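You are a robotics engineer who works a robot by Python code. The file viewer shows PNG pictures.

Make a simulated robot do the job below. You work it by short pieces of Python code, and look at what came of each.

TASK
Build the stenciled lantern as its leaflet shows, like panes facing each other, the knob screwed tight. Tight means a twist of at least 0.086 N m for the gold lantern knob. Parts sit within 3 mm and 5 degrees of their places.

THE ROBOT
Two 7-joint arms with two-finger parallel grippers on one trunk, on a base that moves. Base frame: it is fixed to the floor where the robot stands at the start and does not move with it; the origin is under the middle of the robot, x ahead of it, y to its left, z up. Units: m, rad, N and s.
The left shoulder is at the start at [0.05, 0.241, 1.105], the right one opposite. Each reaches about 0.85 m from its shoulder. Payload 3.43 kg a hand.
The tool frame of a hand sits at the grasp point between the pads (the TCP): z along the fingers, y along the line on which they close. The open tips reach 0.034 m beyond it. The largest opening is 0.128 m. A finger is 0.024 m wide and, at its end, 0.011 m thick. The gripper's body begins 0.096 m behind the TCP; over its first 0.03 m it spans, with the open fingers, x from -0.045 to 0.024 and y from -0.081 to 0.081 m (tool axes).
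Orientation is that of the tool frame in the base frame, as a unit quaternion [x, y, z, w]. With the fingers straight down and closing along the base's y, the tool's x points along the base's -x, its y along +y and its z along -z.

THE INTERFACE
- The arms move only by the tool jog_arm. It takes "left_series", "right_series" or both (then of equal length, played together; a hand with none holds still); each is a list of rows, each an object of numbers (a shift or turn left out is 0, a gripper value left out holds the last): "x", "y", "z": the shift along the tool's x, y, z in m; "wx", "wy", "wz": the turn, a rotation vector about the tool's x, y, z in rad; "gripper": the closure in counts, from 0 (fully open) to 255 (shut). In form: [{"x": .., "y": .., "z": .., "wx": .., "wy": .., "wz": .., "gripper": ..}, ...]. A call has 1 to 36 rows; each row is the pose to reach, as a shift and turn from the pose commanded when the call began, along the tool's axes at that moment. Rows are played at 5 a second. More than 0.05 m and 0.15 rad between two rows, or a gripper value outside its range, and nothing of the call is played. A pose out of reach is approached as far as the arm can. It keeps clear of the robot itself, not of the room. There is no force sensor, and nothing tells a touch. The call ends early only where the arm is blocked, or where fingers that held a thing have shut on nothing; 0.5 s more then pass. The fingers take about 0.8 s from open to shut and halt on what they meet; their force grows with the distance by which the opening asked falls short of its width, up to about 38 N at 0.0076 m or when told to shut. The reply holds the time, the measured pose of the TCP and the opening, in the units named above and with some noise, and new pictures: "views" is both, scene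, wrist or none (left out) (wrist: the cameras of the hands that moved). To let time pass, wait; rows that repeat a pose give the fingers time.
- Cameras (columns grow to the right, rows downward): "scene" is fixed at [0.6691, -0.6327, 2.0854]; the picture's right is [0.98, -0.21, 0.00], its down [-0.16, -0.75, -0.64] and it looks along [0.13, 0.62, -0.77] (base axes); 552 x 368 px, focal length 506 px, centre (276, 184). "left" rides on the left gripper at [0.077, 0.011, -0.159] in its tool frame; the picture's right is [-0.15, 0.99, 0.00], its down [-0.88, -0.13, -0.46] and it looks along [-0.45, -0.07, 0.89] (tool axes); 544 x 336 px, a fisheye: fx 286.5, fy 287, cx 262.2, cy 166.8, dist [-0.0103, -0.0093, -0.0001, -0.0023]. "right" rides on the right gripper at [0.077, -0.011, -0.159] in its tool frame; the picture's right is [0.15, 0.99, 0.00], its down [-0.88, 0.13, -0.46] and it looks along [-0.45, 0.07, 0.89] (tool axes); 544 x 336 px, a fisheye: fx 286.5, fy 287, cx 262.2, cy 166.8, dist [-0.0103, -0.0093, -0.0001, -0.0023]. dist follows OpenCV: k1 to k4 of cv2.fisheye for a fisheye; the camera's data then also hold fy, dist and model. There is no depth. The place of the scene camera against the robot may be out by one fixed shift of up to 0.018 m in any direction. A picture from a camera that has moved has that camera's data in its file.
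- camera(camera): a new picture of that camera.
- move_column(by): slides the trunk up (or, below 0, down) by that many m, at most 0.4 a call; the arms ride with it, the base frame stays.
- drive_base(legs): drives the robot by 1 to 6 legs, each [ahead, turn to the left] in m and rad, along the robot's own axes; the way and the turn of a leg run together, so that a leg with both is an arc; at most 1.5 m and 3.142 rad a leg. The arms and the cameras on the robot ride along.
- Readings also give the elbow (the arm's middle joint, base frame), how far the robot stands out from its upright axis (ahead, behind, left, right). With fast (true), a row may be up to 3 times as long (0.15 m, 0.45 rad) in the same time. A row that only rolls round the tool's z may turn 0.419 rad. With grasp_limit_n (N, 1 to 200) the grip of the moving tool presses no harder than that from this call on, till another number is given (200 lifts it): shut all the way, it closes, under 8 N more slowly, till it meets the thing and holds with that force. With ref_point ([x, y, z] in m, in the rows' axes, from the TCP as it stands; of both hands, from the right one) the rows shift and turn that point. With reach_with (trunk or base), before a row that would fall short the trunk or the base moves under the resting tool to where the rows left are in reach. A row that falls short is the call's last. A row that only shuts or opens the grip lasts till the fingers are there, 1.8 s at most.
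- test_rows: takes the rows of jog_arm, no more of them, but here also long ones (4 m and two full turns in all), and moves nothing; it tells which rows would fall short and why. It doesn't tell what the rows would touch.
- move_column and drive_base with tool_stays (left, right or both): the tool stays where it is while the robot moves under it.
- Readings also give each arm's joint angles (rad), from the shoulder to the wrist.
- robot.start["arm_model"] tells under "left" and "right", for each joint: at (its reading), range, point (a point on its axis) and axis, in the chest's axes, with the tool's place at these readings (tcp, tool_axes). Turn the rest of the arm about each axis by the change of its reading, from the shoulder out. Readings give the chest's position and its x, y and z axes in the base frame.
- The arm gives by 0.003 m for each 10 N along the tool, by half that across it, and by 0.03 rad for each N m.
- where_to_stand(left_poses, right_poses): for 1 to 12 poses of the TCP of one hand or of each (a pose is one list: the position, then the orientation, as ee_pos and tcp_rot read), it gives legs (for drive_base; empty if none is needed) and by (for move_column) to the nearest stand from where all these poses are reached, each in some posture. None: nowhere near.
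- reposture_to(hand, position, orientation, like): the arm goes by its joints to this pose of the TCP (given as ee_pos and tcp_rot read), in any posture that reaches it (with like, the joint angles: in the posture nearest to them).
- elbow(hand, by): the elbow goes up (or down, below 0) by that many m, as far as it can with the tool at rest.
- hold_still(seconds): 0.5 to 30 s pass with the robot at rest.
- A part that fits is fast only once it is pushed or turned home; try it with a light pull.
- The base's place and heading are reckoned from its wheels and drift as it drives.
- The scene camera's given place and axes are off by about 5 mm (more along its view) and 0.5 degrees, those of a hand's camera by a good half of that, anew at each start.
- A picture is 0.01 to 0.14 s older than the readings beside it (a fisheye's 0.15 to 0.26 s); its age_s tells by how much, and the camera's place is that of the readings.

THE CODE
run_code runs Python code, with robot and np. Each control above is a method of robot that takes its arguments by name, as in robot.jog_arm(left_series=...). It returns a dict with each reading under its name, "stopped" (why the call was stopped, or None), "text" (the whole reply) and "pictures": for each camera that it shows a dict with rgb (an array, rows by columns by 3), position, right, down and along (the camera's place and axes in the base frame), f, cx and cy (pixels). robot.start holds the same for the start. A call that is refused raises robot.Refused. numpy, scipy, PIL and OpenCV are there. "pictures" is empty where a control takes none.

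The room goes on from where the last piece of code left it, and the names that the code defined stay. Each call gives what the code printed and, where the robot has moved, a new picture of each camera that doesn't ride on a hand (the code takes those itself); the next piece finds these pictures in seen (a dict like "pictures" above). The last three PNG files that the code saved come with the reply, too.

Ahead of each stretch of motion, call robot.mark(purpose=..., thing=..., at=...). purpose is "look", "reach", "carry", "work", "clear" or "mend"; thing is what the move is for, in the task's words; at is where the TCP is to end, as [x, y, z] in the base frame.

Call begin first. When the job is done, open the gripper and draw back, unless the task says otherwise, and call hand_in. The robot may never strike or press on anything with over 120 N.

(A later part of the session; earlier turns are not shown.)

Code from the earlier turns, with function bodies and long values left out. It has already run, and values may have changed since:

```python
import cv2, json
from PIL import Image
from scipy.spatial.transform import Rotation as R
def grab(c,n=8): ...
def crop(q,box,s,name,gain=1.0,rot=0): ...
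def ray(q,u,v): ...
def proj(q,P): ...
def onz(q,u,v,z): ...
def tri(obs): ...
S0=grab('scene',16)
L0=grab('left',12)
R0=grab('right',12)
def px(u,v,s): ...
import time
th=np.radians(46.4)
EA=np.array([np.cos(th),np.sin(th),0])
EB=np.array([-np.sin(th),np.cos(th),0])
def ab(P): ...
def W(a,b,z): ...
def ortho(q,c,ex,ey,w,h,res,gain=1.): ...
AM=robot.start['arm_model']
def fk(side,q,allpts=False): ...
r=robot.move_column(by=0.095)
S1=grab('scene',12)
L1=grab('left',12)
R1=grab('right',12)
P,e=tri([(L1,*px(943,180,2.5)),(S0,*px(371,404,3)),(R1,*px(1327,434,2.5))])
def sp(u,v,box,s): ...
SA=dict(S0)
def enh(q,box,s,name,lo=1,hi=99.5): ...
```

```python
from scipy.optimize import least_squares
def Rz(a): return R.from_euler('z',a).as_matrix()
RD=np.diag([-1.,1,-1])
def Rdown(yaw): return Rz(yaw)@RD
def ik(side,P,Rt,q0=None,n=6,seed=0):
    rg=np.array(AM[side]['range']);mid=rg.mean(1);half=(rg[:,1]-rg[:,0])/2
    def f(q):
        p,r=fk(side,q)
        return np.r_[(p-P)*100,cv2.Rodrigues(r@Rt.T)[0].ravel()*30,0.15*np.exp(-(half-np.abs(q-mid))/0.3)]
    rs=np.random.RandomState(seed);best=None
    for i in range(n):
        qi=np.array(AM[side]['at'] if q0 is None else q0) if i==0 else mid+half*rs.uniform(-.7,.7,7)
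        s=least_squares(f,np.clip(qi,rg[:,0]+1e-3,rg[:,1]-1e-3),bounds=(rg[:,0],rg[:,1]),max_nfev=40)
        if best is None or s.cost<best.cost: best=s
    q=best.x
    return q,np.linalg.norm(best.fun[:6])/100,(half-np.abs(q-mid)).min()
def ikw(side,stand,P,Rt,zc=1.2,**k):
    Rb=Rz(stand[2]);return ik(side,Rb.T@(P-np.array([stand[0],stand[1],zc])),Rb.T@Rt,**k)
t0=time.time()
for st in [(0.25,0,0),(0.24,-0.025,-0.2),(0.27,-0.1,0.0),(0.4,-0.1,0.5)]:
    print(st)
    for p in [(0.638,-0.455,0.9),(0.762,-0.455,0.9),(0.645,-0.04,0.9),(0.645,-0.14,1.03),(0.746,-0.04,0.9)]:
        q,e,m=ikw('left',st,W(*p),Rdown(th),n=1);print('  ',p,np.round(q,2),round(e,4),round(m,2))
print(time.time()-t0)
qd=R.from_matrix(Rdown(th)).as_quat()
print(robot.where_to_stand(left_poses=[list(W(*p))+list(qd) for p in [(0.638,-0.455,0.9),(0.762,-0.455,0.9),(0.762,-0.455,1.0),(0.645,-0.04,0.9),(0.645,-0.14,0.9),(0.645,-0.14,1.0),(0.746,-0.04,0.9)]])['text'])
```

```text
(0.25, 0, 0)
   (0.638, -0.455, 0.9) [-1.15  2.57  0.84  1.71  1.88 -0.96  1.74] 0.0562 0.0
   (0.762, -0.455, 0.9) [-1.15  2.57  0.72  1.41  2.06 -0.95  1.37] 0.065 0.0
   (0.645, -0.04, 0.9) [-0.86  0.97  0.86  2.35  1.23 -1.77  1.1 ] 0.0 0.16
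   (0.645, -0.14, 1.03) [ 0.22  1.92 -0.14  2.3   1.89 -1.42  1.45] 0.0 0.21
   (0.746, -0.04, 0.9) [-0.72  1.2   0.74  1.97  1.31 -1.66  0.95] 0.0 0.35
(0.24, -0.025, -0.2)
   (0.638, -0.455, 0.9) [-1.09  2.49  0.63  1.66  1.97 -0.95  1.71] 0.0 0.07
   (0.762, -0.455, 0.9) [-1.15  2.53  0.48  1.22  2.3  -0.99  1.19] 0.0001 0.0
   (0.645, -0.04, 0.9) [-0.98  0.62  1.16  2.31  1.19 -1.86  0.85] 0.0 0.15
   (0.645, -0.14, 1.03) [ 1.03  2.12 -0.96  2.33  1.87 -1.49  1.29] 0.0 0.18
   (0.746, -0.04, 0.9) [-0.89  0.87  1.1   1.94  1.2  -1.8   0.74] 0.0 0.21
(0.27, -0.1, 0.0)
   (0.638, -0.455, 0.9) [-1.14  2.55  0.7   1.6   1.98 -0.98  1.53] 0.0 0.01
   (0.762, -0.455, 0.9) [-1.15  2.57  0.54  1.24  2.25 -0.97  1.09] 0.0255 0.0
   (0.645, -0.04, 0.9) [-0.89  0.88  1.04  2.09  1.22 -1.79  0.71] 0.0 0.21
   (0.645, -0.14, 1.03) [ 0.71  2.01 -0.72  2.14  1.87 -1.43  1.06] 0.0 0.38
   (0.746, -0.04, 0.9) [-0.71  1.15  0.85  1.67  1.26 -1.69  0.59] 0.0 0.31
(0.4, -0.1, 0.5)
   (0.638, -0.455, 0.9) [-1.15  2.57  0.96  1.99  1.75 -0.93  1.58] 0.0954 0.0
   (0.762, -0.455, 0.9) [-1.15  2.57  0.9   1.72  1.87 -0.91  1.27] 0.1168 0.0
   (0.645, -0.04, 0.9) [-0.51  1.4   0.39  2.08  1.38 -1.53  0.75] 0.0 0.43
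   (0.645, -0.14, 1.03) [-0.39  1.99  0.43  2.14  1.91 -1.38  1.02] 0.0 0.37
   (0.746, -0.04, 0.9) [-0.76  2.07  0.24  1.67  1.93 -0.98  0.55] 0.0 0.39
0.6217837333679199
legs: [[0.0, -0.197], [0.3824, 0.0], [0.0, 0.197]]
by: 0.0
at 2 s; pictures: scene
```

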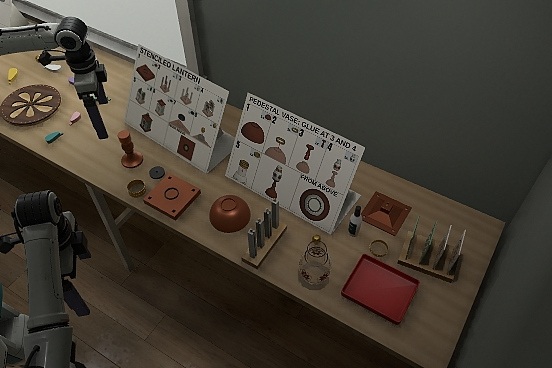

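```python
qL=np.array([1.3,0.7,1.2,1.6,1.4,1.8,0.5])
for s3,s5,s6 in [(1,1,1),(1,-1,1),(-1,1,-1),(-1,-1,1),(1,-1,-1)]:
    q=np.array([1.57,0.6,1.57*s3,1.6,1.57*s5,1.57*s6,0]);p,r_=fk('left',q);print(s3,s5,s6,p,r_[:,2],r_[:,0])
for seed in [np.array([1.3,0.7,-1.3,1.6,-1.5,1.7,-1.5]),np.array([1.3,0.7,-1.3,1.6,1.5,-1.7,1.5])]:
  for st in [(0.25,0,0),(0.24,-0.025,-0.2),(0.28,-0.08,0.0)]:
    print(st)
    for p in [(0.638,-0.455,0.9),(0.762,-0.455,0.9),(0.762,-0.455,1.05),(0.645,-0.04,0.9),(0.645,-0.14,1.03),(0.746,-0.04,0.9)]:
        q,e,m=ikw('left',st,W(*p),Rdown(th),q0=seed,n=1);print('  ',p,np.round(q,2),round(e,4),round(m,2))
```

```text
1 1 1 [ 0.1335  0.6872 -0.2358] [-0.0024  0.0008 -1.    ] [-0.5886  0.8084  0.0021]
1 -1 1 [0.1342 0.6869 0.2362] [ 0.0003 -0.0007  1.    ] [-0.5887  0.8083  0.0007]
-1 1 -1 [ 0.4961  0.1579 -0.2361] [ 0.0008 -0.0008 -1.    ] [-0.5402  0.8415 -0.0011]
-1 -1 1 [ 0.4959  0.1578 -0.2361] [-0.0008 -0.0016 -1.    ] [ 0.5402 -0.8415  0.0009]
1 -1 -1 [ 0.1338  0.6875 -0.2358] [-0.0013  0.0019 -1.    ] [ 0.5886 -0.8084 -0.0023]
(0.25, 0, 0)
   (0.638, -0.455, 0.9) [ 1.54  0.51 -1.73  1.45 -1.58  1.4  -1.39] 0.0 0.61
   (0.762, -0.455, 0.9) [ 1.54  0.46 -1.76  0.97 -1.48  1.39 -1.83] 0.0 0.62
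   (0.762, -0.455, 1.05) [ 1.86  0.44 -1.88  0.94 -1.25  1.58 -1.87] 0.0 0.43
   (0.645, -0.04, 0.9) [ 0.93  1.97 -1.35  2.35 -1.67  1.13 -1.9 ] 0.0 0.16
   (0.645, -0.14, 1.03) [ 0.98  1.6  -0.73  2.3  -1.39  1.75 -1.61] 0.0 0.21
   (0.746, -0.04, 0.9) [ 1.05  1.79 -1.35  1.97 -1.58  1.26 -2.14] 0.0 0.54
(0.24, -0.025, -0.2)
   (0.638, -0.455, 0.9) [ 1.57  0.88 -1.77  1.66 -1.59  1.37 -1.35] 0.0 0.63
   (0.762, -0.455, 0.9) [ 1.38  0.86 -1.45  1.22 -1.68  1.5  -1.78] 0.0 0.51
   (0.762, -0.455, 1.05) [ 1.94  0.83 -1.92  1.2  -1.31  1.59 -1.81] 0.0 0.41
   (0.645, -0.04, 0.9) [ 0.92  2.3  -1.56  2.31 -1.57  0.92 -2.12] 0.0 0.2
   (0.645, -0.14, 1.03) [ 1.03  2.12 -0.96  2.33 -1.28  1.48 -1.85] 0.0 0.18
   (0.746, -0.04, 0.9) [ 1.03  2.1  -1.51  1.94 -1.46  1.09 -2.31] 0.0 0.47
(0.28, -0.08, 0.0)
   (0.638, -0.455, 0.9) [ 1.6   0.76 -1.81  1.64 -1.57  1.35 -1.45] 0.0 0.66
   (0.762, -0.455, 0.9) [ 1.5   0.7  -1.67  1.14 -1.56  1.42 -1.89] 0.0 0.59
   (0.762, -0.455, 1.05) [ 1.91  0.67 -1.91  1.12 -1.28  1.58 -1.92] 0.0 0.43
   (0.645, -0.04, 0.9) [ 0.72  2.14 -1.33  2.17 -1.48  0.92 -2.28] 0.0 0.34
   (0.645, -0.14, 1.03) [ 0.91  1.95 -0.83  2.22 -1.31  1.53 -1.98] 0.0 0.3
   (0.746, -0.04, 0.9) [ 1.2   1.88 -1.51  1.77 -1.52  1.26 -2.44] 0.0 0.57
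(0.25, 0, 0)
   (0.638, -0.455, 0.9) [ 1.52  0.51 -1.69  1.45  1.54 -1.42  1.75] 0.0 0.59
   (0.762, -0.455, 0.9) [ 1.41  0.47 -1.47  0.97  1.43 -1.51  1.31] 0.0 0.49
   (0.762, -0.455, 1.05) [ 1.77  0.46 -1.68  0.94  1.73 -1.66  1.29] 0.0 0.35
   (0.645, -0.04, 0.9) [ 0.77  1.99 -1.24  2.35  1.49 -1.06  1.25] 0.0 0.16
   (0.645, -0.14, 1.03) [ 0.94  1.6  -0.69  2.3   1.75 -1.75  1.53] 0.0 0.21
   (0.746, -0.04, 0.9) [ 0.48  1.86 -0.91  1.97  1.67 -1.09  1.  ] 0.0 0.54
(0.24, -0.025, -0.2)
   (0.638, -0.455, 0.9) [ 1.45  0.89 -1.6   1.66  1.48 -1.45  1.79] 0.0 0.56
   (0.762, -0.455, 0.9) [ 1.44  0.87 -1.56  1.22  1.52 -1.45  1.36] 0.0 0.55
   (0.762, -0.455, 1.05) [ 1.86  0.85 -1.77  1.2   1.74 -1.65  1.35] 0.0 0.35
   (0.645, -0.04, 0.9) [ 0.92  2.3  -1.56  2.31  1.57 -0.92  1.02] 0.0 0.2
   (0.645, -0.14, 1.03) [ 1.07  2.11 -0.98  2.33  1.86 -1.51  1.3 ] 0.0 0.18
   (0.746, -0.04, 0.9) [ 1.09  2.1  -1.54  1.94  1.66 -1.12  0.83] 0.0 0.47
(0.28, -0.08, 0.0)
   (0.638, -0.455, 0.9) [ 1.26  0.76 -1.34  1.65  1.35 -1.6   1.66] 0.0 0.41
   (0.762, -0.455, 0.9) [ 1.36  0.7  -1.41  1.14  1.41 -1.53  1.24] 0.0 0.48
   (0.762, -0.455, 1.05) [ 1.76  0.7  -1.63  1.12  1.67 -1.7   1.24] 0.0001 0.31
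   (0.645, -0.04, 0.9) [ 0.67  2.15 -1.31  2.17  1.68 -0.89  0.86] 0.0 0.34
   (0.645, -0.14, 1.03) [ 1.31  1.86 -1.12  2.22  1.75 -1.69  1.19] 0.0 0.3
   (0.746, -0.04, 0.9) [ 0.61  1.93 -1.12  1.77  1.79 -1.06  0.68] 0.0 0.64
at 2 s; pictures: none, as the robot has not moved
```

```python
robot.mark(purpose="reach",thing="lantern posts",at=[0.698,0.385,1.16])
r=robot.drive_base(legs=[[0.14,-0.48],[0.14,0.48]])
print(r['text']);last=r
L2=grab('left',10);R2=grab('right',10)
crop(L2,(0,0,544,336),2.5,'b.png',1.1)
crop(R2,(0,0,544,336),2.5,'c.png',1.0)
```

```text
t: 5.1
left_ee_pos: [0.6907, 0.3901, 1.1619]
left_tcp_rot: [-0.001, 1.0, 0.0, 0.0]
left_grip_width: 0.1279
left_joint angles: [-0.349, 2.129, 0.492, 1.511, 2.089, -1.676, 0.204]
left_elbow: [0.3946, 0.4318, 1.3566]
right_ee_pos: [0.6425, -0.0889, 1.1296]
right_tcp_rot: [-0.001, 1.0, 0.0, 0.0]
right_grip_width: 0.1279
right_joint angles: [1.67, 0.237, -1.141, 1.752, -1.381, 1.993, -1.566]
right_elbow: [0.6242, -0.362, 1.2411]
trunk travel left (down, up): [-0.372, 0.029]
robot x, y, heading: [0.2704, -0.0652, -0.0]
stands out: [0.466, 0.28, 0.566, 0.357]
chest position: [0.2712, -0.065, 1.2]
chest axes: [[1.0, 0.001, -0.0002], [-0.001, 1.0, -0.0001], [0.0002, 0.0001, 1.0]]
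at 5 s; pictures: scene, b.png, c.png
```

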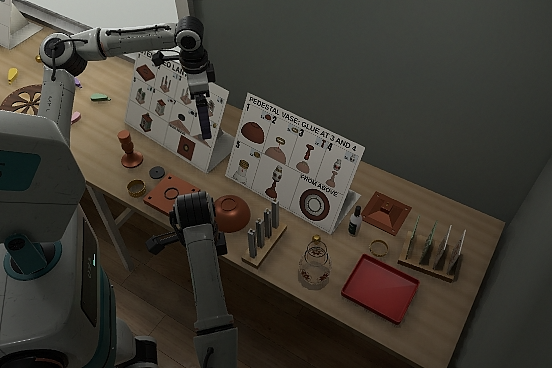

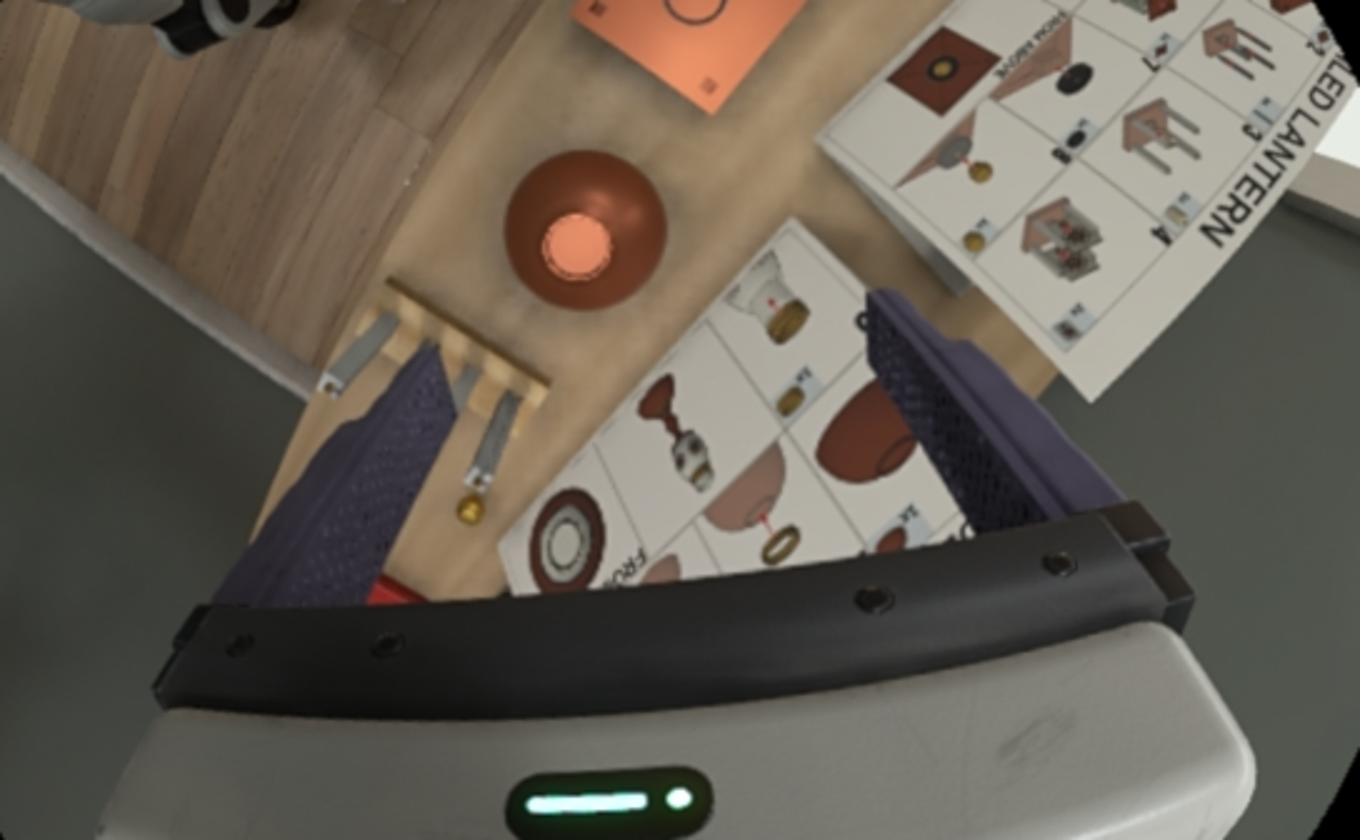

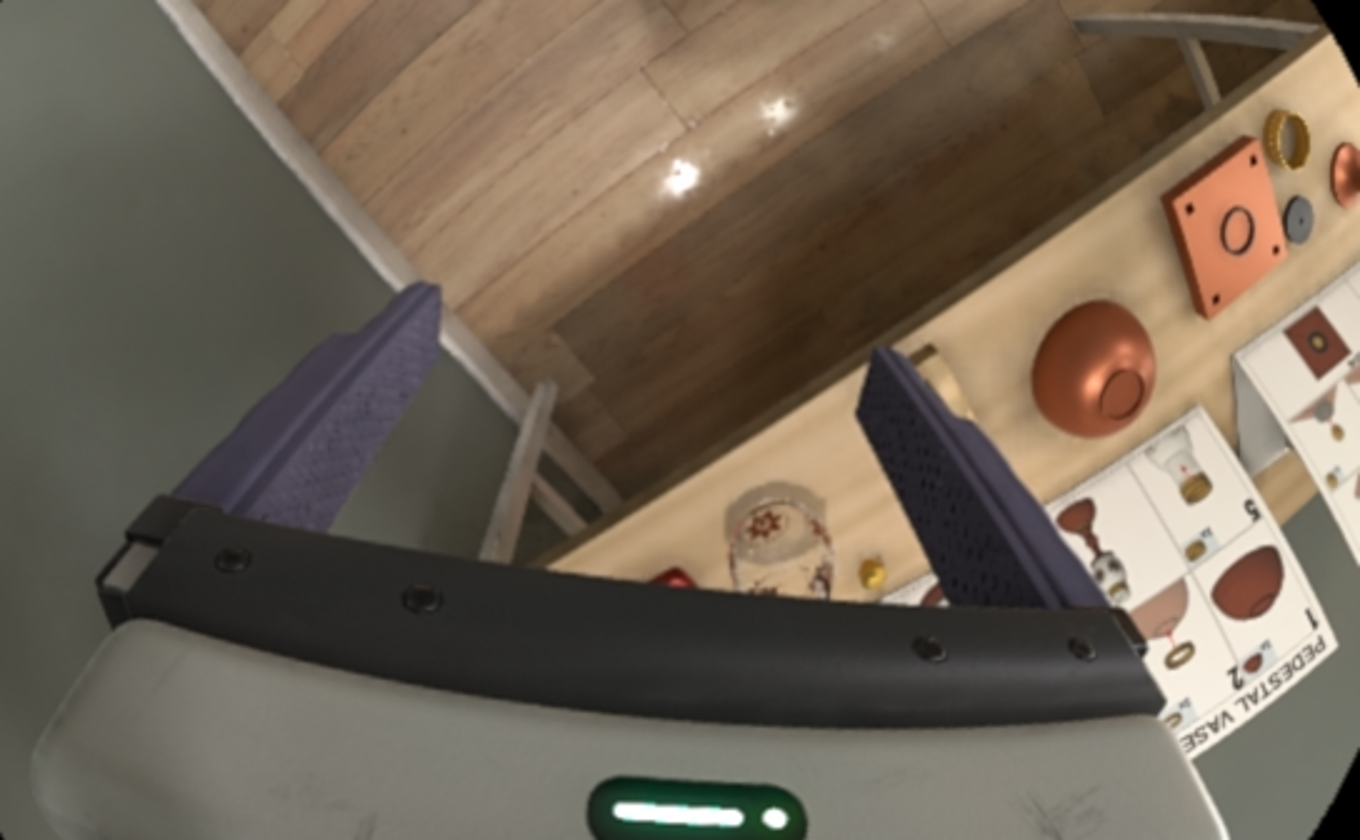

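```python
BL=W(0.883,0.287,0.762);BR=W(0.838,-0.125,0.762);TL=W(1.017,0.268,1.04)
ex=(BR-BL)/np.linalg.norm(BR-BL);ey=BL-TL;ey-=ex*(ey@ex);ey/=np.linalg.norm(ey)
c=(BR+TL)/2
Image.fromarray(ortho(L2,c,ex,ey,0.46,0.36,0.0003,1.3)).save('a.png')
Image.fromarray(ortho(L0,c,ex,ey,0.46,0.36,0.0003,1.3)).save('b.png')
S2=grab('scene',10)
crop(S2,(0,0,260,368),4,'c.png',1.7)
```

```text
at 5 s; pictures: a.png, b.png, c.png
```

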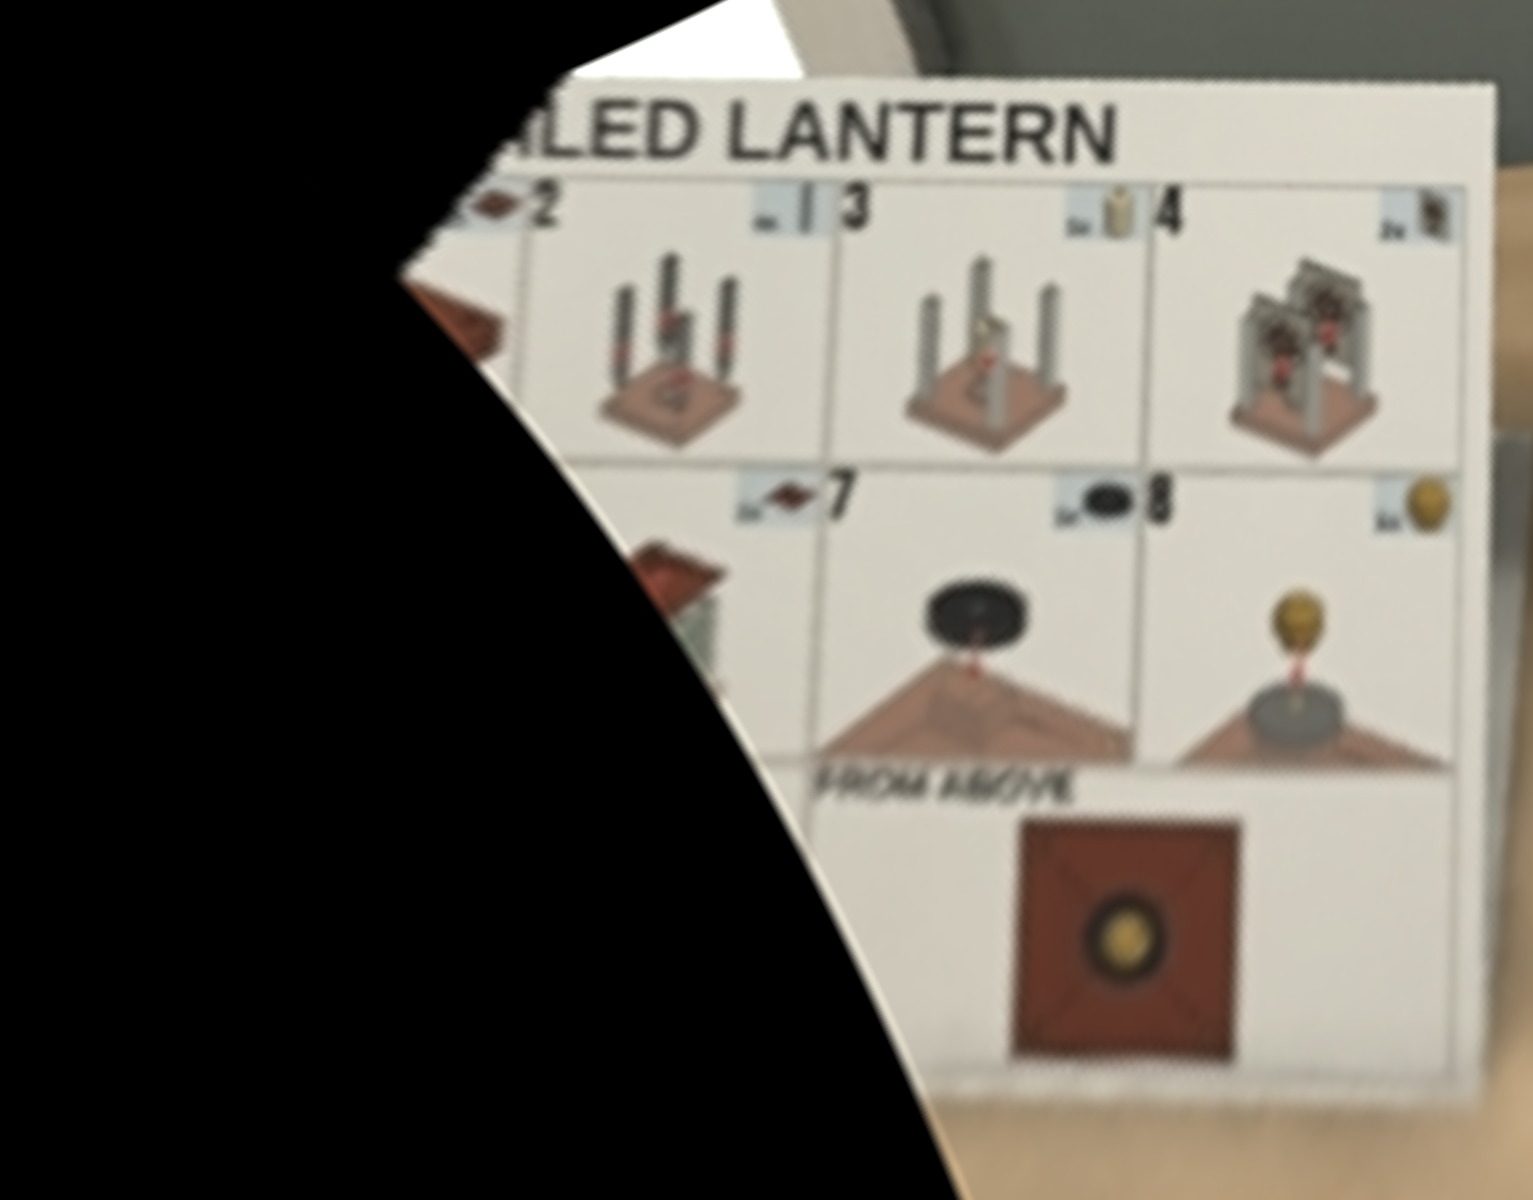

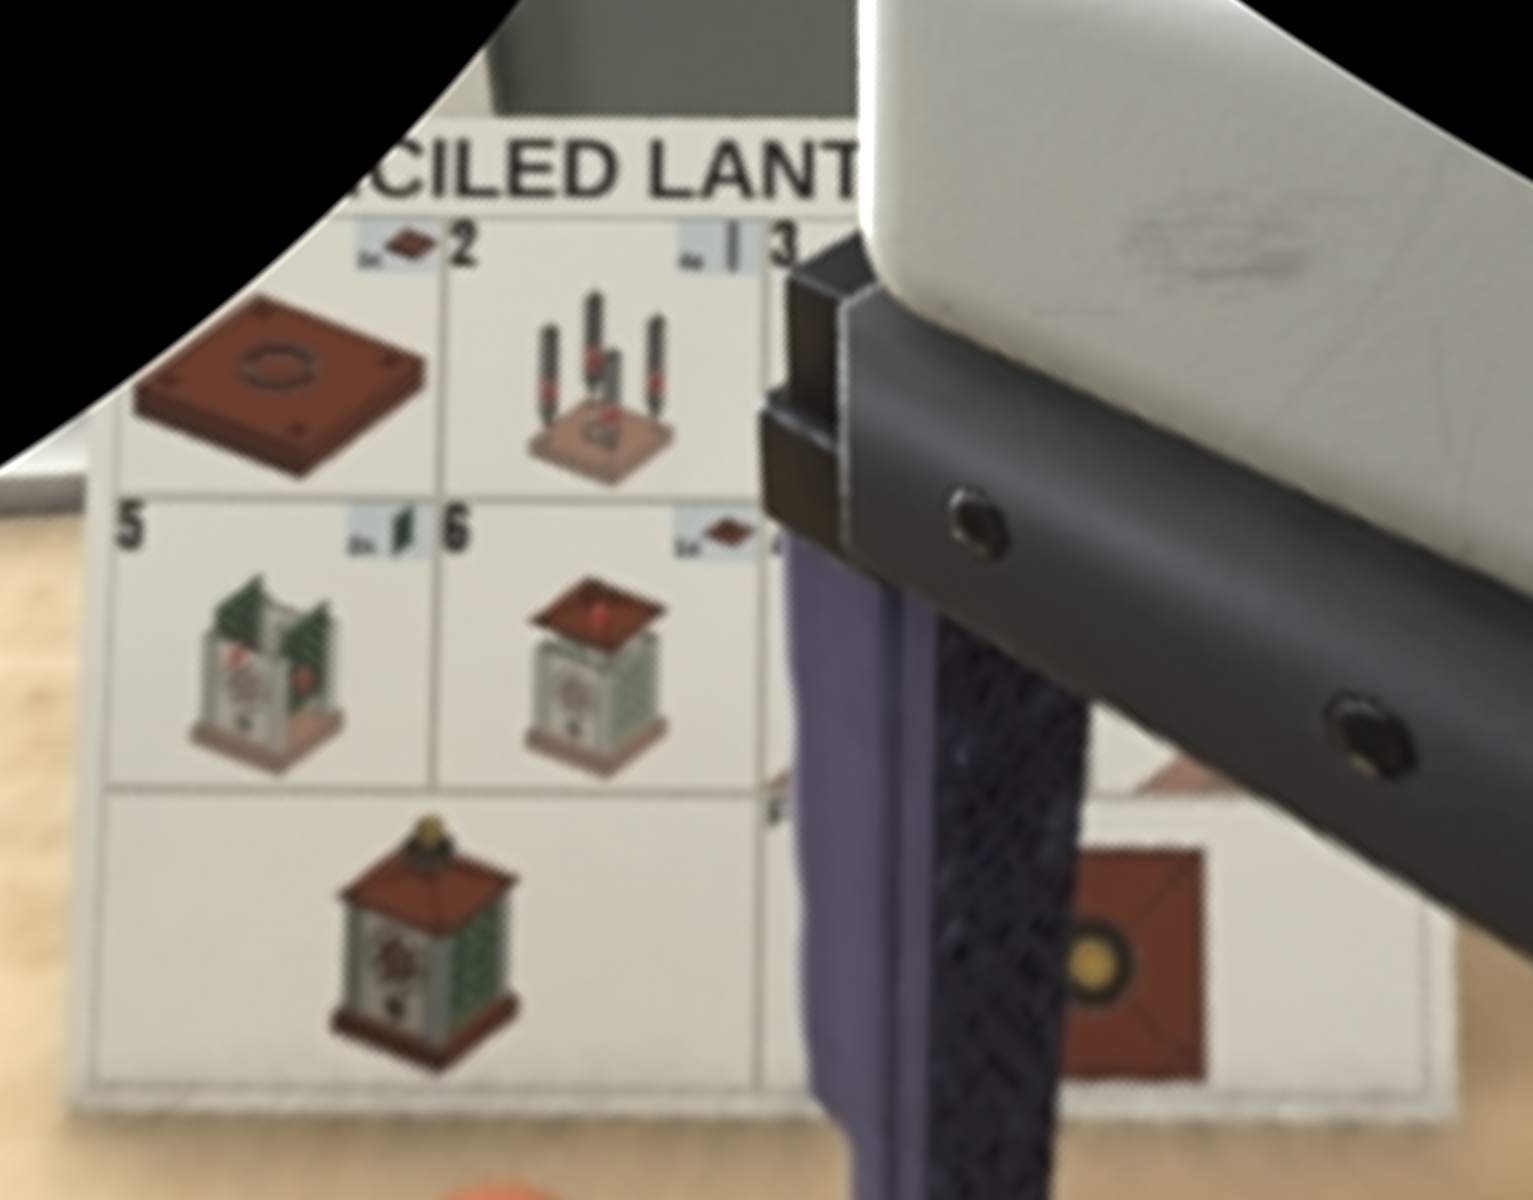

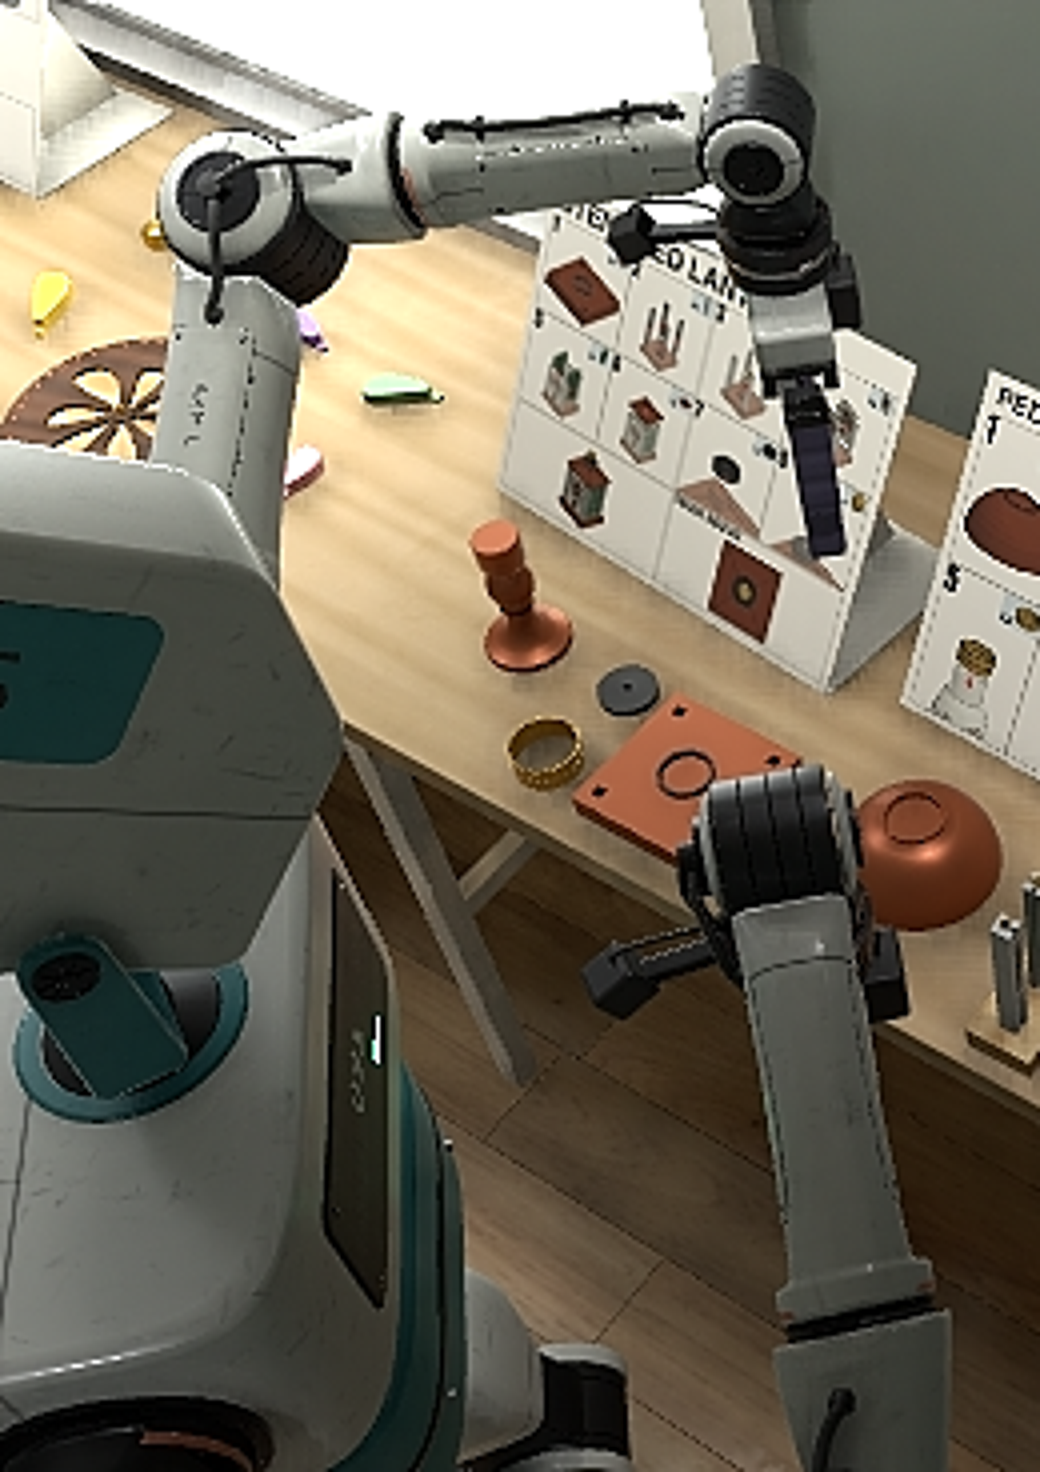

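```python
def meas(r,side): return np.array(r[side+'_ee_pos']),R.from_quat(r[side+'_tcp_rot']).as_matrix()
cmd={s:meas(last,s) for s in ['left','right']}
gr={'left':0.,'right':0.}
def cnt(w): return float(np.clip(255*(1-w/0.128),0,255))
def plan(side,wps,v=0.04,w=0.12,blend=0.04,grip=None,gspan=(0,1),nmin=1,start=None):
    """wps: list of (P,Rt or None). returns list of (P,Rt,g) rows, corners rounded, eased"""
    P0,R0_=cmd[side] if start is None else start
    Ps=[P0];Rs=[R0_]
    for P,Rt in wps: Ps.append(np.array(P,float));Rs.append(Rs[-1] if Rt is None else Rt)
    seg=[max(np.linalg.norm(Ps[i+1]-Ps[i])/v,R.from_matrix(Rs[i+1]@Rs[i].T).magnitude()/w,1e-4) for i in range(len(wps))]
    T=np.r_[0,np.cumsum(seg)]
    def lin(t):
        i=min(np.searchsorted(T,t,side='right')-1,len(seg)-1);f=(t-T[i])/seg[i]
        return Ps[i]+(Ps[i+1]-Ps[i])*f,R.from_rotvec(R.from_matrix(Rs[i+1]@Rs[i].T).as_rotvec()*f).as_matrix()@Rs[i]
    def at(t):
        P,Rt=lin(t)
        for i in range(1,len(seg)):
            h=min(blend/v,seg[i-1]/2,seg[i]/2)
            if abs(t-T[i])<h:
                f=(t-T[i]+h)/(2*h);P=(1-f)**2*lin(T[i]-h)[0]+2*f*(1-f)*Ps[i]+f*f*lin(T[i]+h)[0]
        return P,Rt
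    n=max(nmin,int(np.ceil(T[-1]+1.0)) if T[-1]>0.5 else 1)
    wts=np.ones(n)
    if n>=3: wts[0]=wts[-1]=0.5
    ts=np.cumsum(wts)/wts.sum()*T[-1]
    out=[]
    for k,t in enumerate(ts):
        P,Rt=at(min(t,T[-1]));g=None
        if grip is not None:
            f=np.clip(((k+1)/n-gspan[0])/(gspan[1]-gspan[0]),0,1);g=gr[side]+(cnt(grip)-gr[side])*f
        out.append((P,Rt,g))
    return out
def torows(side,pl):
    P0,R0_=cmd[side];rows=[]
    for P,Rt,g in pl:
        d=R0_.T@(P-P0);w=R.from_matrix(R0_.T@Rt).as_rotvec()
        row=dict(zip(['x','y','z','wx','wy','wz'],map(float,np.r_[d,w])))
        if g is not None: row['gripper']=float(g)
        rows.append(row)
    return rows
LOG=[]
def report(r,sides):
    for s in sides:
        P,Rt=meas(r,s);Pc,Rc=cmd[s]
        print(s,'t',r['t'],'stopped',r['stopped'],'abz',ab(P),'err mm',np.round(ab(P-Pc)*1e3,1),'rot err mrad',np.round(ab(R.from_matrix(Rt@Rc.T).as_rotvec())*1e3,1),'grip',r[s+'_grip_width'],'\n   q',r[s+'_joint angles'],'elbow',ab(r[s+'_elbow']),'chest z',r['chest position'][2])
def play(left=None,right=None,quiet=False,**kw):
    global last
    a={}
    if left and right:
        n=max(len(left),len(right));left=left+[left[-1]]*(n-len(left));right=right+[right[-1]]*(n-len(right))
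    pls={s:p for s,p in [('left',left),('right',right)] if p}
    for s,p in pls.items(): a[s+'_series']=torows(s,p)
    r=robot.jog_arm(**a,**kw);last=r
    for s,p in pls.items():
        cmd[s]=(p[-1][0],p[-1][1])
        gs=[x[2] for x in p if x[2] is not None]
        if gs: gr[s]=gs[-1]
    LOG.append((dict(cmd),{k:v for k,v in r.items() if k!='pictures'}))
    if not quiet or r['stopped']: report(r,pls)
    if r['stopped']:
        print(r['text'])
        for s in pls: cmd[s]=meas(r,s)
    return r
def go(side,wps,kw={},**k): return play(**{side:plan(side,wps,**k)},**kw)
def test(side,wps,**k): print(robot.test_rows(**{side+'_series':torows(side,plan(side,wps,**k))})['text'])
def grip(side,w,**kw): return play(**{side:[(cmd[side][0],cmd[side][1],cnt(w))]},**kw)
IM={}
def snap(side,name,n=10,show=None,s=2.5,gain=1.1):
    q=grab(side,n);q['side']=side;q['tcp']=meas(last,side);q['cmd']=cmd[side];q['r']={k:v for k,v in last.items() if k!='pictures'};IM[name]=q
    if show: crop(q,(0,0,544,336),s,show,gain,rot=180)
    return q
stA=tuple(last['robot x, y, heading'])
q0=np.array(last['left_joint angles'])
q1,e,m=ikw('left',stA,W(0.66,-0.42,1.08),Rdown(th),q0=np.array([1.5,0.7,-1.5,1.6,1.5,-1.7,1.5]),n=1);print(q1,e,m)
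for f in np.linspace(0,1,11):
    P,Rt,pts,_=fk('left',q0+(q1-q0)*f,True);o=np.array([stA[0],stA[1],1.2])
    print(round(f,1),ab(P+o),ab(pts[3]+o),Rt[:,2])
test('right',[(np.array([0.62,-0.30,1.10]),Rdown(0))])
```

```text
[ 2.0039  0.7954 -1.8195  1.5978  1.8713 -1.6299  1.5836] 4.8559999189389255e-05 0.3772540852618915
0.0 [ 0.7596 -0.2302  1.161 ] [0.5872 0.0125 1.3558] [-0.0004 -0.     -1.    ]
0.1 [ 0.7724 -0.1761  1.1458] [0.5749 0.0578 1.3295] [ 0.0393 -0.0792 -0.9961]
0.2 [ 0.7731 -0.1477  1.114 ] [0.5694 0.0874 1.2915] [ 0.0692 -0.1841 -0.9805]
0.3 [ 0.7659 -0.1494  1.0759] [0.5724 0.0989 1.2489] [ 0.0833 -0.2972 -0.9512]
0.4 [ 0.7533 -0.1783  1.042 ] [0.5836 0.092  1.2096] [ 0.0742 -0.3985 -0.9142]
0.5 [ 0.7357 -0.226   1.0201] [0.6012 0.0687 1.1806] [ 0.0398 -0.4685 -0.8826]
0.6 [ 0.714  -0.2815  1.0127] [0.6217 0.0333 1.1675] [-0.0115 -0.4907 -0.8712]
0.7 [ 0.6905 -0.3343  1.0179] [ 0.6406 -0.009   1.1732] [-0.0611 -0.4544 -0.8887]
0.8 [ 0.6699 -0.377   1.032 ] [ 0.6534 -0.0522  1.198 ] [-0.0856 -0.3562 -0.9305]
0.9 [ 0.6581 -0.4059  1.0524] [ 0.6558 -0.0909  1.2393] [-0.0667 -0.2006 -0.9774]
1.0 [ 0.66 -0.42  1.08] [ 0.6447 -0.1206  1.2924] [ 0. -0. -1.]
every row is in reach
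at 5 s; pictures: scene
```

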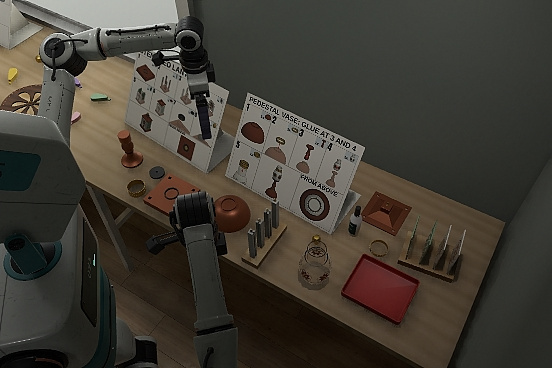

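```python
for n_,q_ in [('L0',L0),('L1',L1),('L2',L2),('R0',R0),('R1',R1),('R2',R2)]:
    q_['side']='left' if n_[0]=='L' else 'right';IM[n_]=q_
L2['tcp']=meas(last,'left');R2['tcp']=meas(last,'right');L0['tcp']=meas(robot.start,'left');R0['tcp']=meas(robot.start,'right')
robot.mark(purpose="clear",thing="lantern posts",at=[0.62,-0.28,1.10])
go('right',[(np.array([0.62,-0.28,1.10]),Rdown(0))])
Pt=W(0.65,-0.44,1.04)
q1,e,m=ikw('left',stA,Pt,Rdown(th),q0=np.array([1.5,0.7,-1.5,1.6,1.5,-1.7,1.5]),n=1);print(q1)
robot.mark(purpose="reach",thing="lantern post",at=list(map(float,Pt)))
r=robot.reposture_to(hand='left',position=list(map(float,Pt)),orientation=list(map(float,R.from_matrix(Rdown(th)).as_quat())),like=list(map(float,q1)));last=r
cmd['left']=(Pt,Rdown(th));report(r,['left'])
snap('left','L3',show='a.png')
```

```text
right t 6.8 stopped None abz [ 0.2251 -0.6426  1.0987] err mm [ 0.3 -0.5 -1.3] rot err mrad [ 1.3 -4.3  4. ] grip 0.1279 
   q [1.829, 0.955, -1.379, 2.14, -1.22, 1.819, -1.899] elbow [-0.0453 -0.7471  1.2531] chest z 1.2002
[ 1.9311  0.7478 -1.8433  1.6034  1.8315 -1.5414  1.6257]
left t 11.4 stopped None abz [ 0.6504 -0.4404  1.0407] err mm [ 0.4 -0.4  0.7] rot err mrad [ 0.8  1.8 -4.3] grip 0.1279 
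   q [1.883, 0.757, -1.777, 1.602, 1.801, -1.576, 1.628] elbow [ 0.6533 -0.1415  1.2708] chest z 1.2001
at 11 s; pictures: scene, a.png
```

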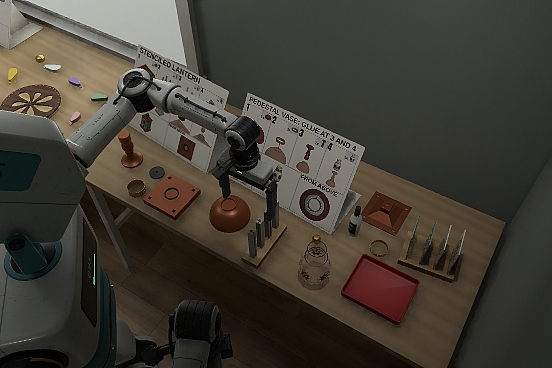

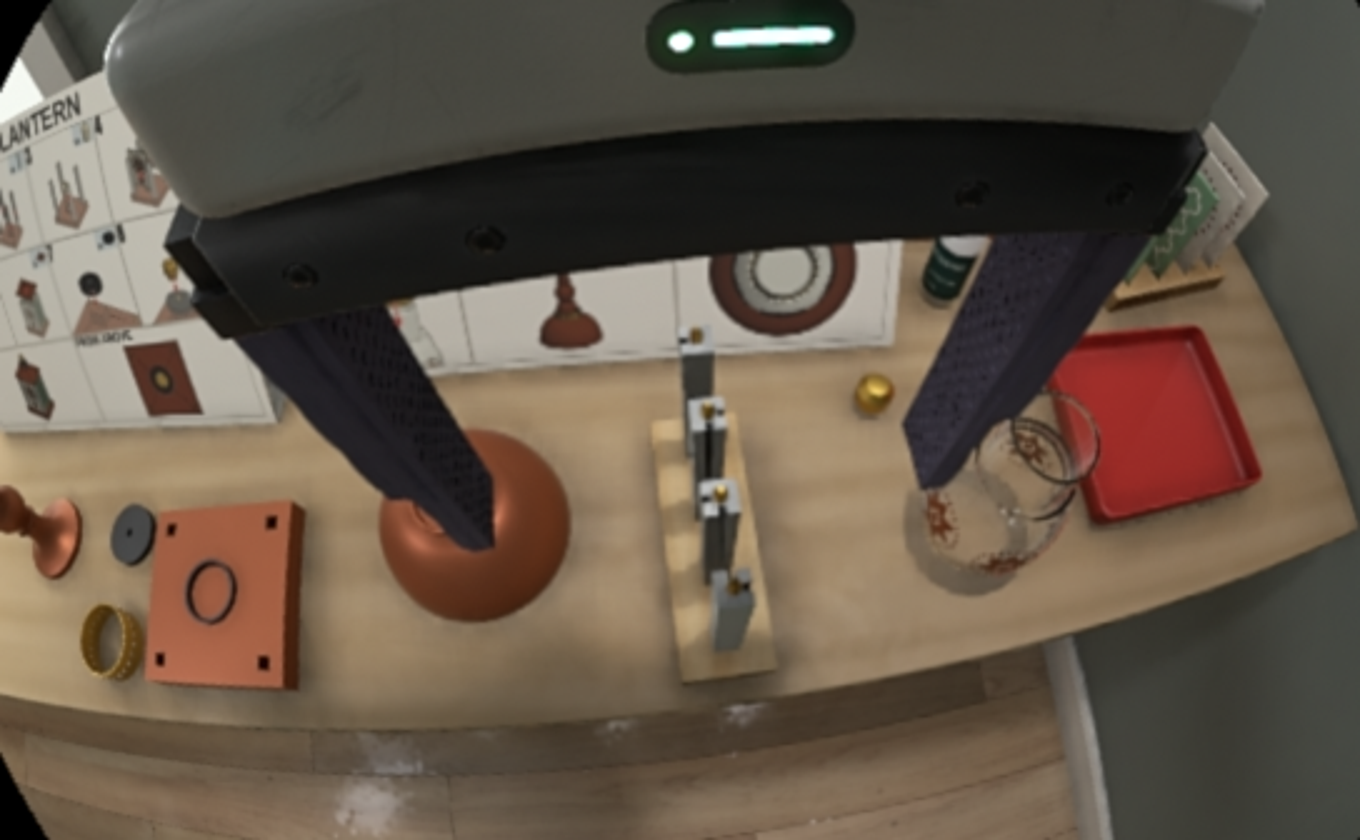

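```python
def topview(q,c,w,h,res=0.0002,gain=1.3,step=0.01,name=None,lines=True):
    im=ortho(q,W(*c),-EB,-EA,w,h,res,gain).copy();ov=im.copy()
    for b in np.arange(np.ceil((c[1]-w/2)/step),np.floor((c[1]+w/2)/step)+1)*step:
        x=int(round((c[1]-b+w/2)/res-.5));cv2.line(ov,(x,0),(x,im.shape[0] if lines else 8),(0,255,255),1);cv2.putText(im,'%d'%round(b*1e3),(x-16,12),0,0.4,(0,255,0));cv2.putText(ov,'%d'%round(b*1e3),(x-16,12),0,0.4,(0,255,0))
    for a in np.arange(np.ceil((c[0]-h/2)/step),np.floor((c[0]+h/2)/step)+1)*step:
        y=int(round((c[0]-a+h/2)/res-.5));cv2.line(ov,(0,y),(im.shape[1] if lines else 8,y),(0,255,255),1);cv2.putText(im,'%d'%round(a*1e3),(2,y-2),0,0.4,(0,255,0));cv2.putText(ov,'%d'%round(a*1e3),(2,y-2),0,0.4,(0,255,0))
    im=cv2.addWeighted(im,0.75,ov,0.25,0)
    if name: Image.fromarray(im).save(name)
    return im
L3=IM['L3']
topview(L3,(0.70,-0.455,0.90),0.08,0.18,res=0.00015,name='a.png',gain=1.5)
crop(L3,(225,55,295,215),8,'b.png',1.5,rot=180)
P,Rt=L3['tcp']
print(Rt.T@(L3['position']-P),Rt.T@L3['right'],Rt.T@L3['down'],Rt.T@L3['along'])
P,Rt=L2['tcp']
print(Rt.T@(L2['position']-P),Rt.T@L2['right'],Rt.T@L2['down'],Rt.T@L2['along'])
print(last['text'])
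def rp(u,v,s=2.5): return (543-((u+.5)/s-.5),335-((v+.5)/s-.5))
print(ab(tri([(L3,*rp(733,587)),(L2,*px(329,385,2.5))])[0]),ab(tri([(L3,*rp(695,335)),(L2,*px(480,481,2.5))])[0]))
```

```text
[ 0.0755  0.01   -0.158 ] [-0.1452  0.9893 -0.0016] [-0.8812 -0.13   -0.4546] [-0.4501 -0.0646  0.8907]
[ 0.076   0.0125 -0.159 ] [-0.1462  0.9892  0.0012] [-0.8797 -0.1295 -0.4573] [-0.4524 -0.068   0.8893]
t: 11.4
left_ee_pos: [0.7674, 0.1673, 1.0407]
left_tcp_rot: [-0.392, 0.92, 0.0, -0.001]
left_grip_width: 0.1279
left_joint angles: [1.883, 0.757, -1.777, 1.602, 1.801, -1.576, 1.628]
left_elbow: [0.553, 0.3755, 1.2708]
right_ee_pos: [0.6208, -0.2798, 1.0984]
right_tcp_rot: [-0.001, 1.0, 0.0, -0.001]
right_grip_width: 0.1279
right_joint angles: [1.841, 0.953, -1.393, 2.138, -1.216, 1.813, -1.899]
right_elbow: [0.5115, -0.5478, 1.2534]
trunk travel left (down, up): [-0.372, 0.029]
robot x, y, heading: [0.2707, -0.0652, -0.0]
stands out: [0.564, 0.28, 0.508, 0.545]
chest position: [0.2713, -0.0652, 1.2001]
chest axes: [[1.0, 0.0014, -0.0001], [-0.0014, 1.0, 0.0], [0.0001, 0.0, 1.0]]
[ 0.642  -0.4516  0.9077] [ 0.7671 -0.454   0.9079]
at 11 s; pictures: a.png, b.png
```

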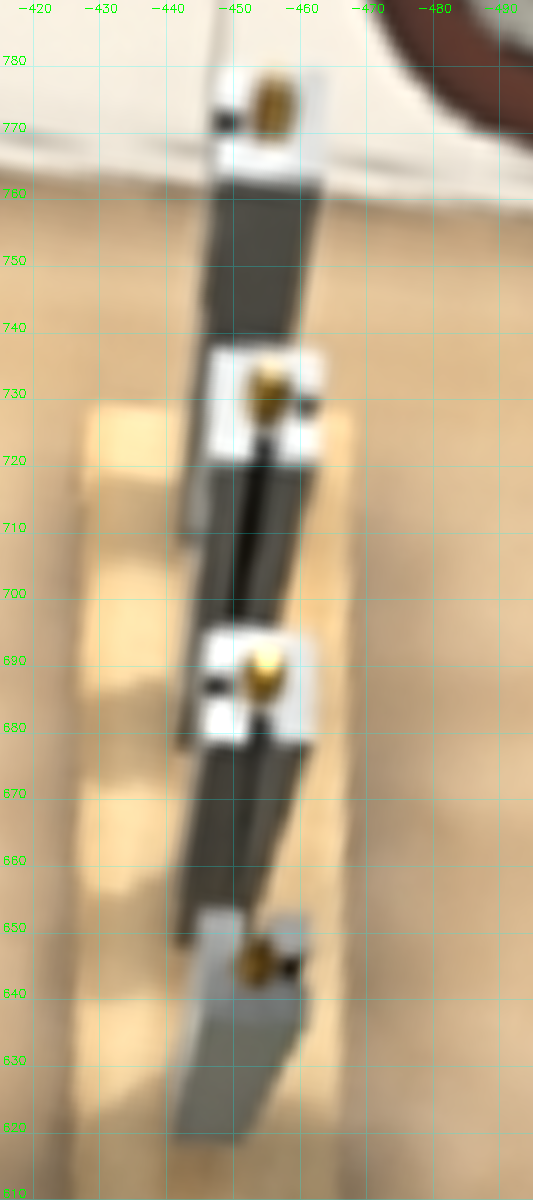

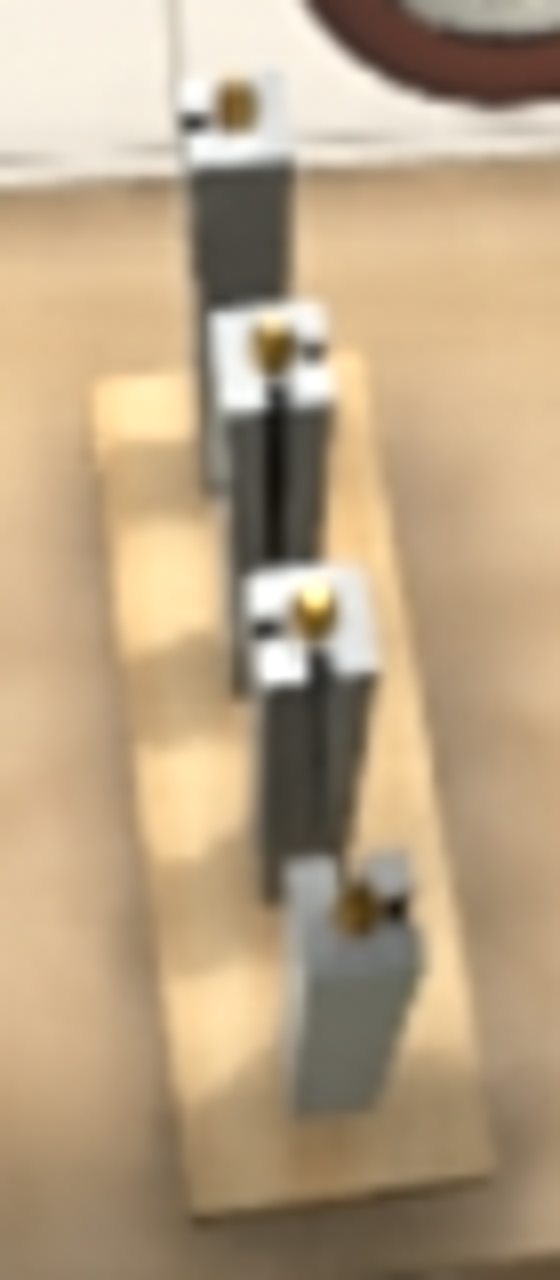

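```python
def overlay(q,lines,box,s,name,gain=1.5,rot=180,pts=None,gamma=1.0,alpha=0.6):
    a=np.clip(255*(np.clip(q['rgb'],0,255)/255)**gamma*gain,0,255).astype(np.uint8)
    im=np.array(Image.fromarray(a).crop(box).resize((int((box[2]-box[0])*s),int((box[3]-box[1])*s)),Image.BICUBIC));ov=im.copy()
    for L in lines:
        L=np.array(L)
        if len(L)==2: L=L[0]+np.linspace(0,1,20)[:,None]*(L[1]-L[0])
        uv=(proj(q,L)-np.array(box[:2])+.5)*s-.5
        cv2.polylines(ov,[np.round(uv*16).astype(np.int32)],False,(0,255,0),1,cv2.LINE_AA,4)
    if pts is not None:
        for p in pts:
            uv=(np.array(p)-np.array(box[:2])+.5)*s-.5;cv2.circle(ov,tuple(map(int,np.round(uv*16))),24,(255,0,0),-1,cv2.LINE_AA,4)
    im=cv2.addWeighted(im,1-alpha,ov,alpha,0)
    if rot: im=im[::-1,::-1]
    if name: Image.fromarray(im).save(name)
    return im
def relcam(q):
    P,Rt=q['tcp'];return Rt.T@(q['position']-P),Rt.T@np.array([q['right'],q['down'],q['along']]).T
HE0={}
for s_,ns in [('left',['L0','L2','L3']),('right',['R0','R2'])]:
    rc=[relcam(IM[n]) for n in ns];HE0[s_]=(np.mean([x[0] for x in rc],0),R.from_matrix([x[1] for x in rc]).mean().as_matrix());print(HE0[s_])
def withpose(q,p,M):
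    q=dict(q);q['position']=p;q['right'],q['down'],q['along']=M.T;return q
def fingers(w):
    ls=[]
    for y in (w/2,-w/2):
        ls+= [[(0.012,y,-0.07),(0.012,y,0.034)],[(-0.012,y,-0.07),(-0.012,y,0.034)],[(0.012,y,0.034),(-0.012,y,0.034)],[(0.012,y,0.034),(0.012,y+np.sign(y)*0.011,0.034)]]
    return ls
Lm=dict(L0);Lm['rgb']=(L0['rgb']+L1['rgb']+L2['rgb']+L3['rgb'])/4
qq=withpose(Lm,*HE0['left'])
overlay(qq,fingers(0.128),(70,120,200,260),7,'a.png',gamma=0.6,gain=1.2)
overlay(qq,fingers(0.128),(330,95,460,235),7,'b.png',gamma=0.6,gain=1.2)
```

```text
(array([ 0.0761,  0.0112, -0.1586]), array([[-0.1459, -0.8803, -0.4515],
       [ 0.9893, -0.1299, -0.0662],
       [-0.0004, -0.4563,  0.8898]]))
(array([ 0.0779, -0.0119, -0.16  ]), array([[ 0.1467, -0.88  , -0.4517],
       [ 0.9892,  0.1303,  0.0674],
       [-0.0005, -0.4567,  0.8896]]))
at 11 s; pictures: a.png, b.png
```

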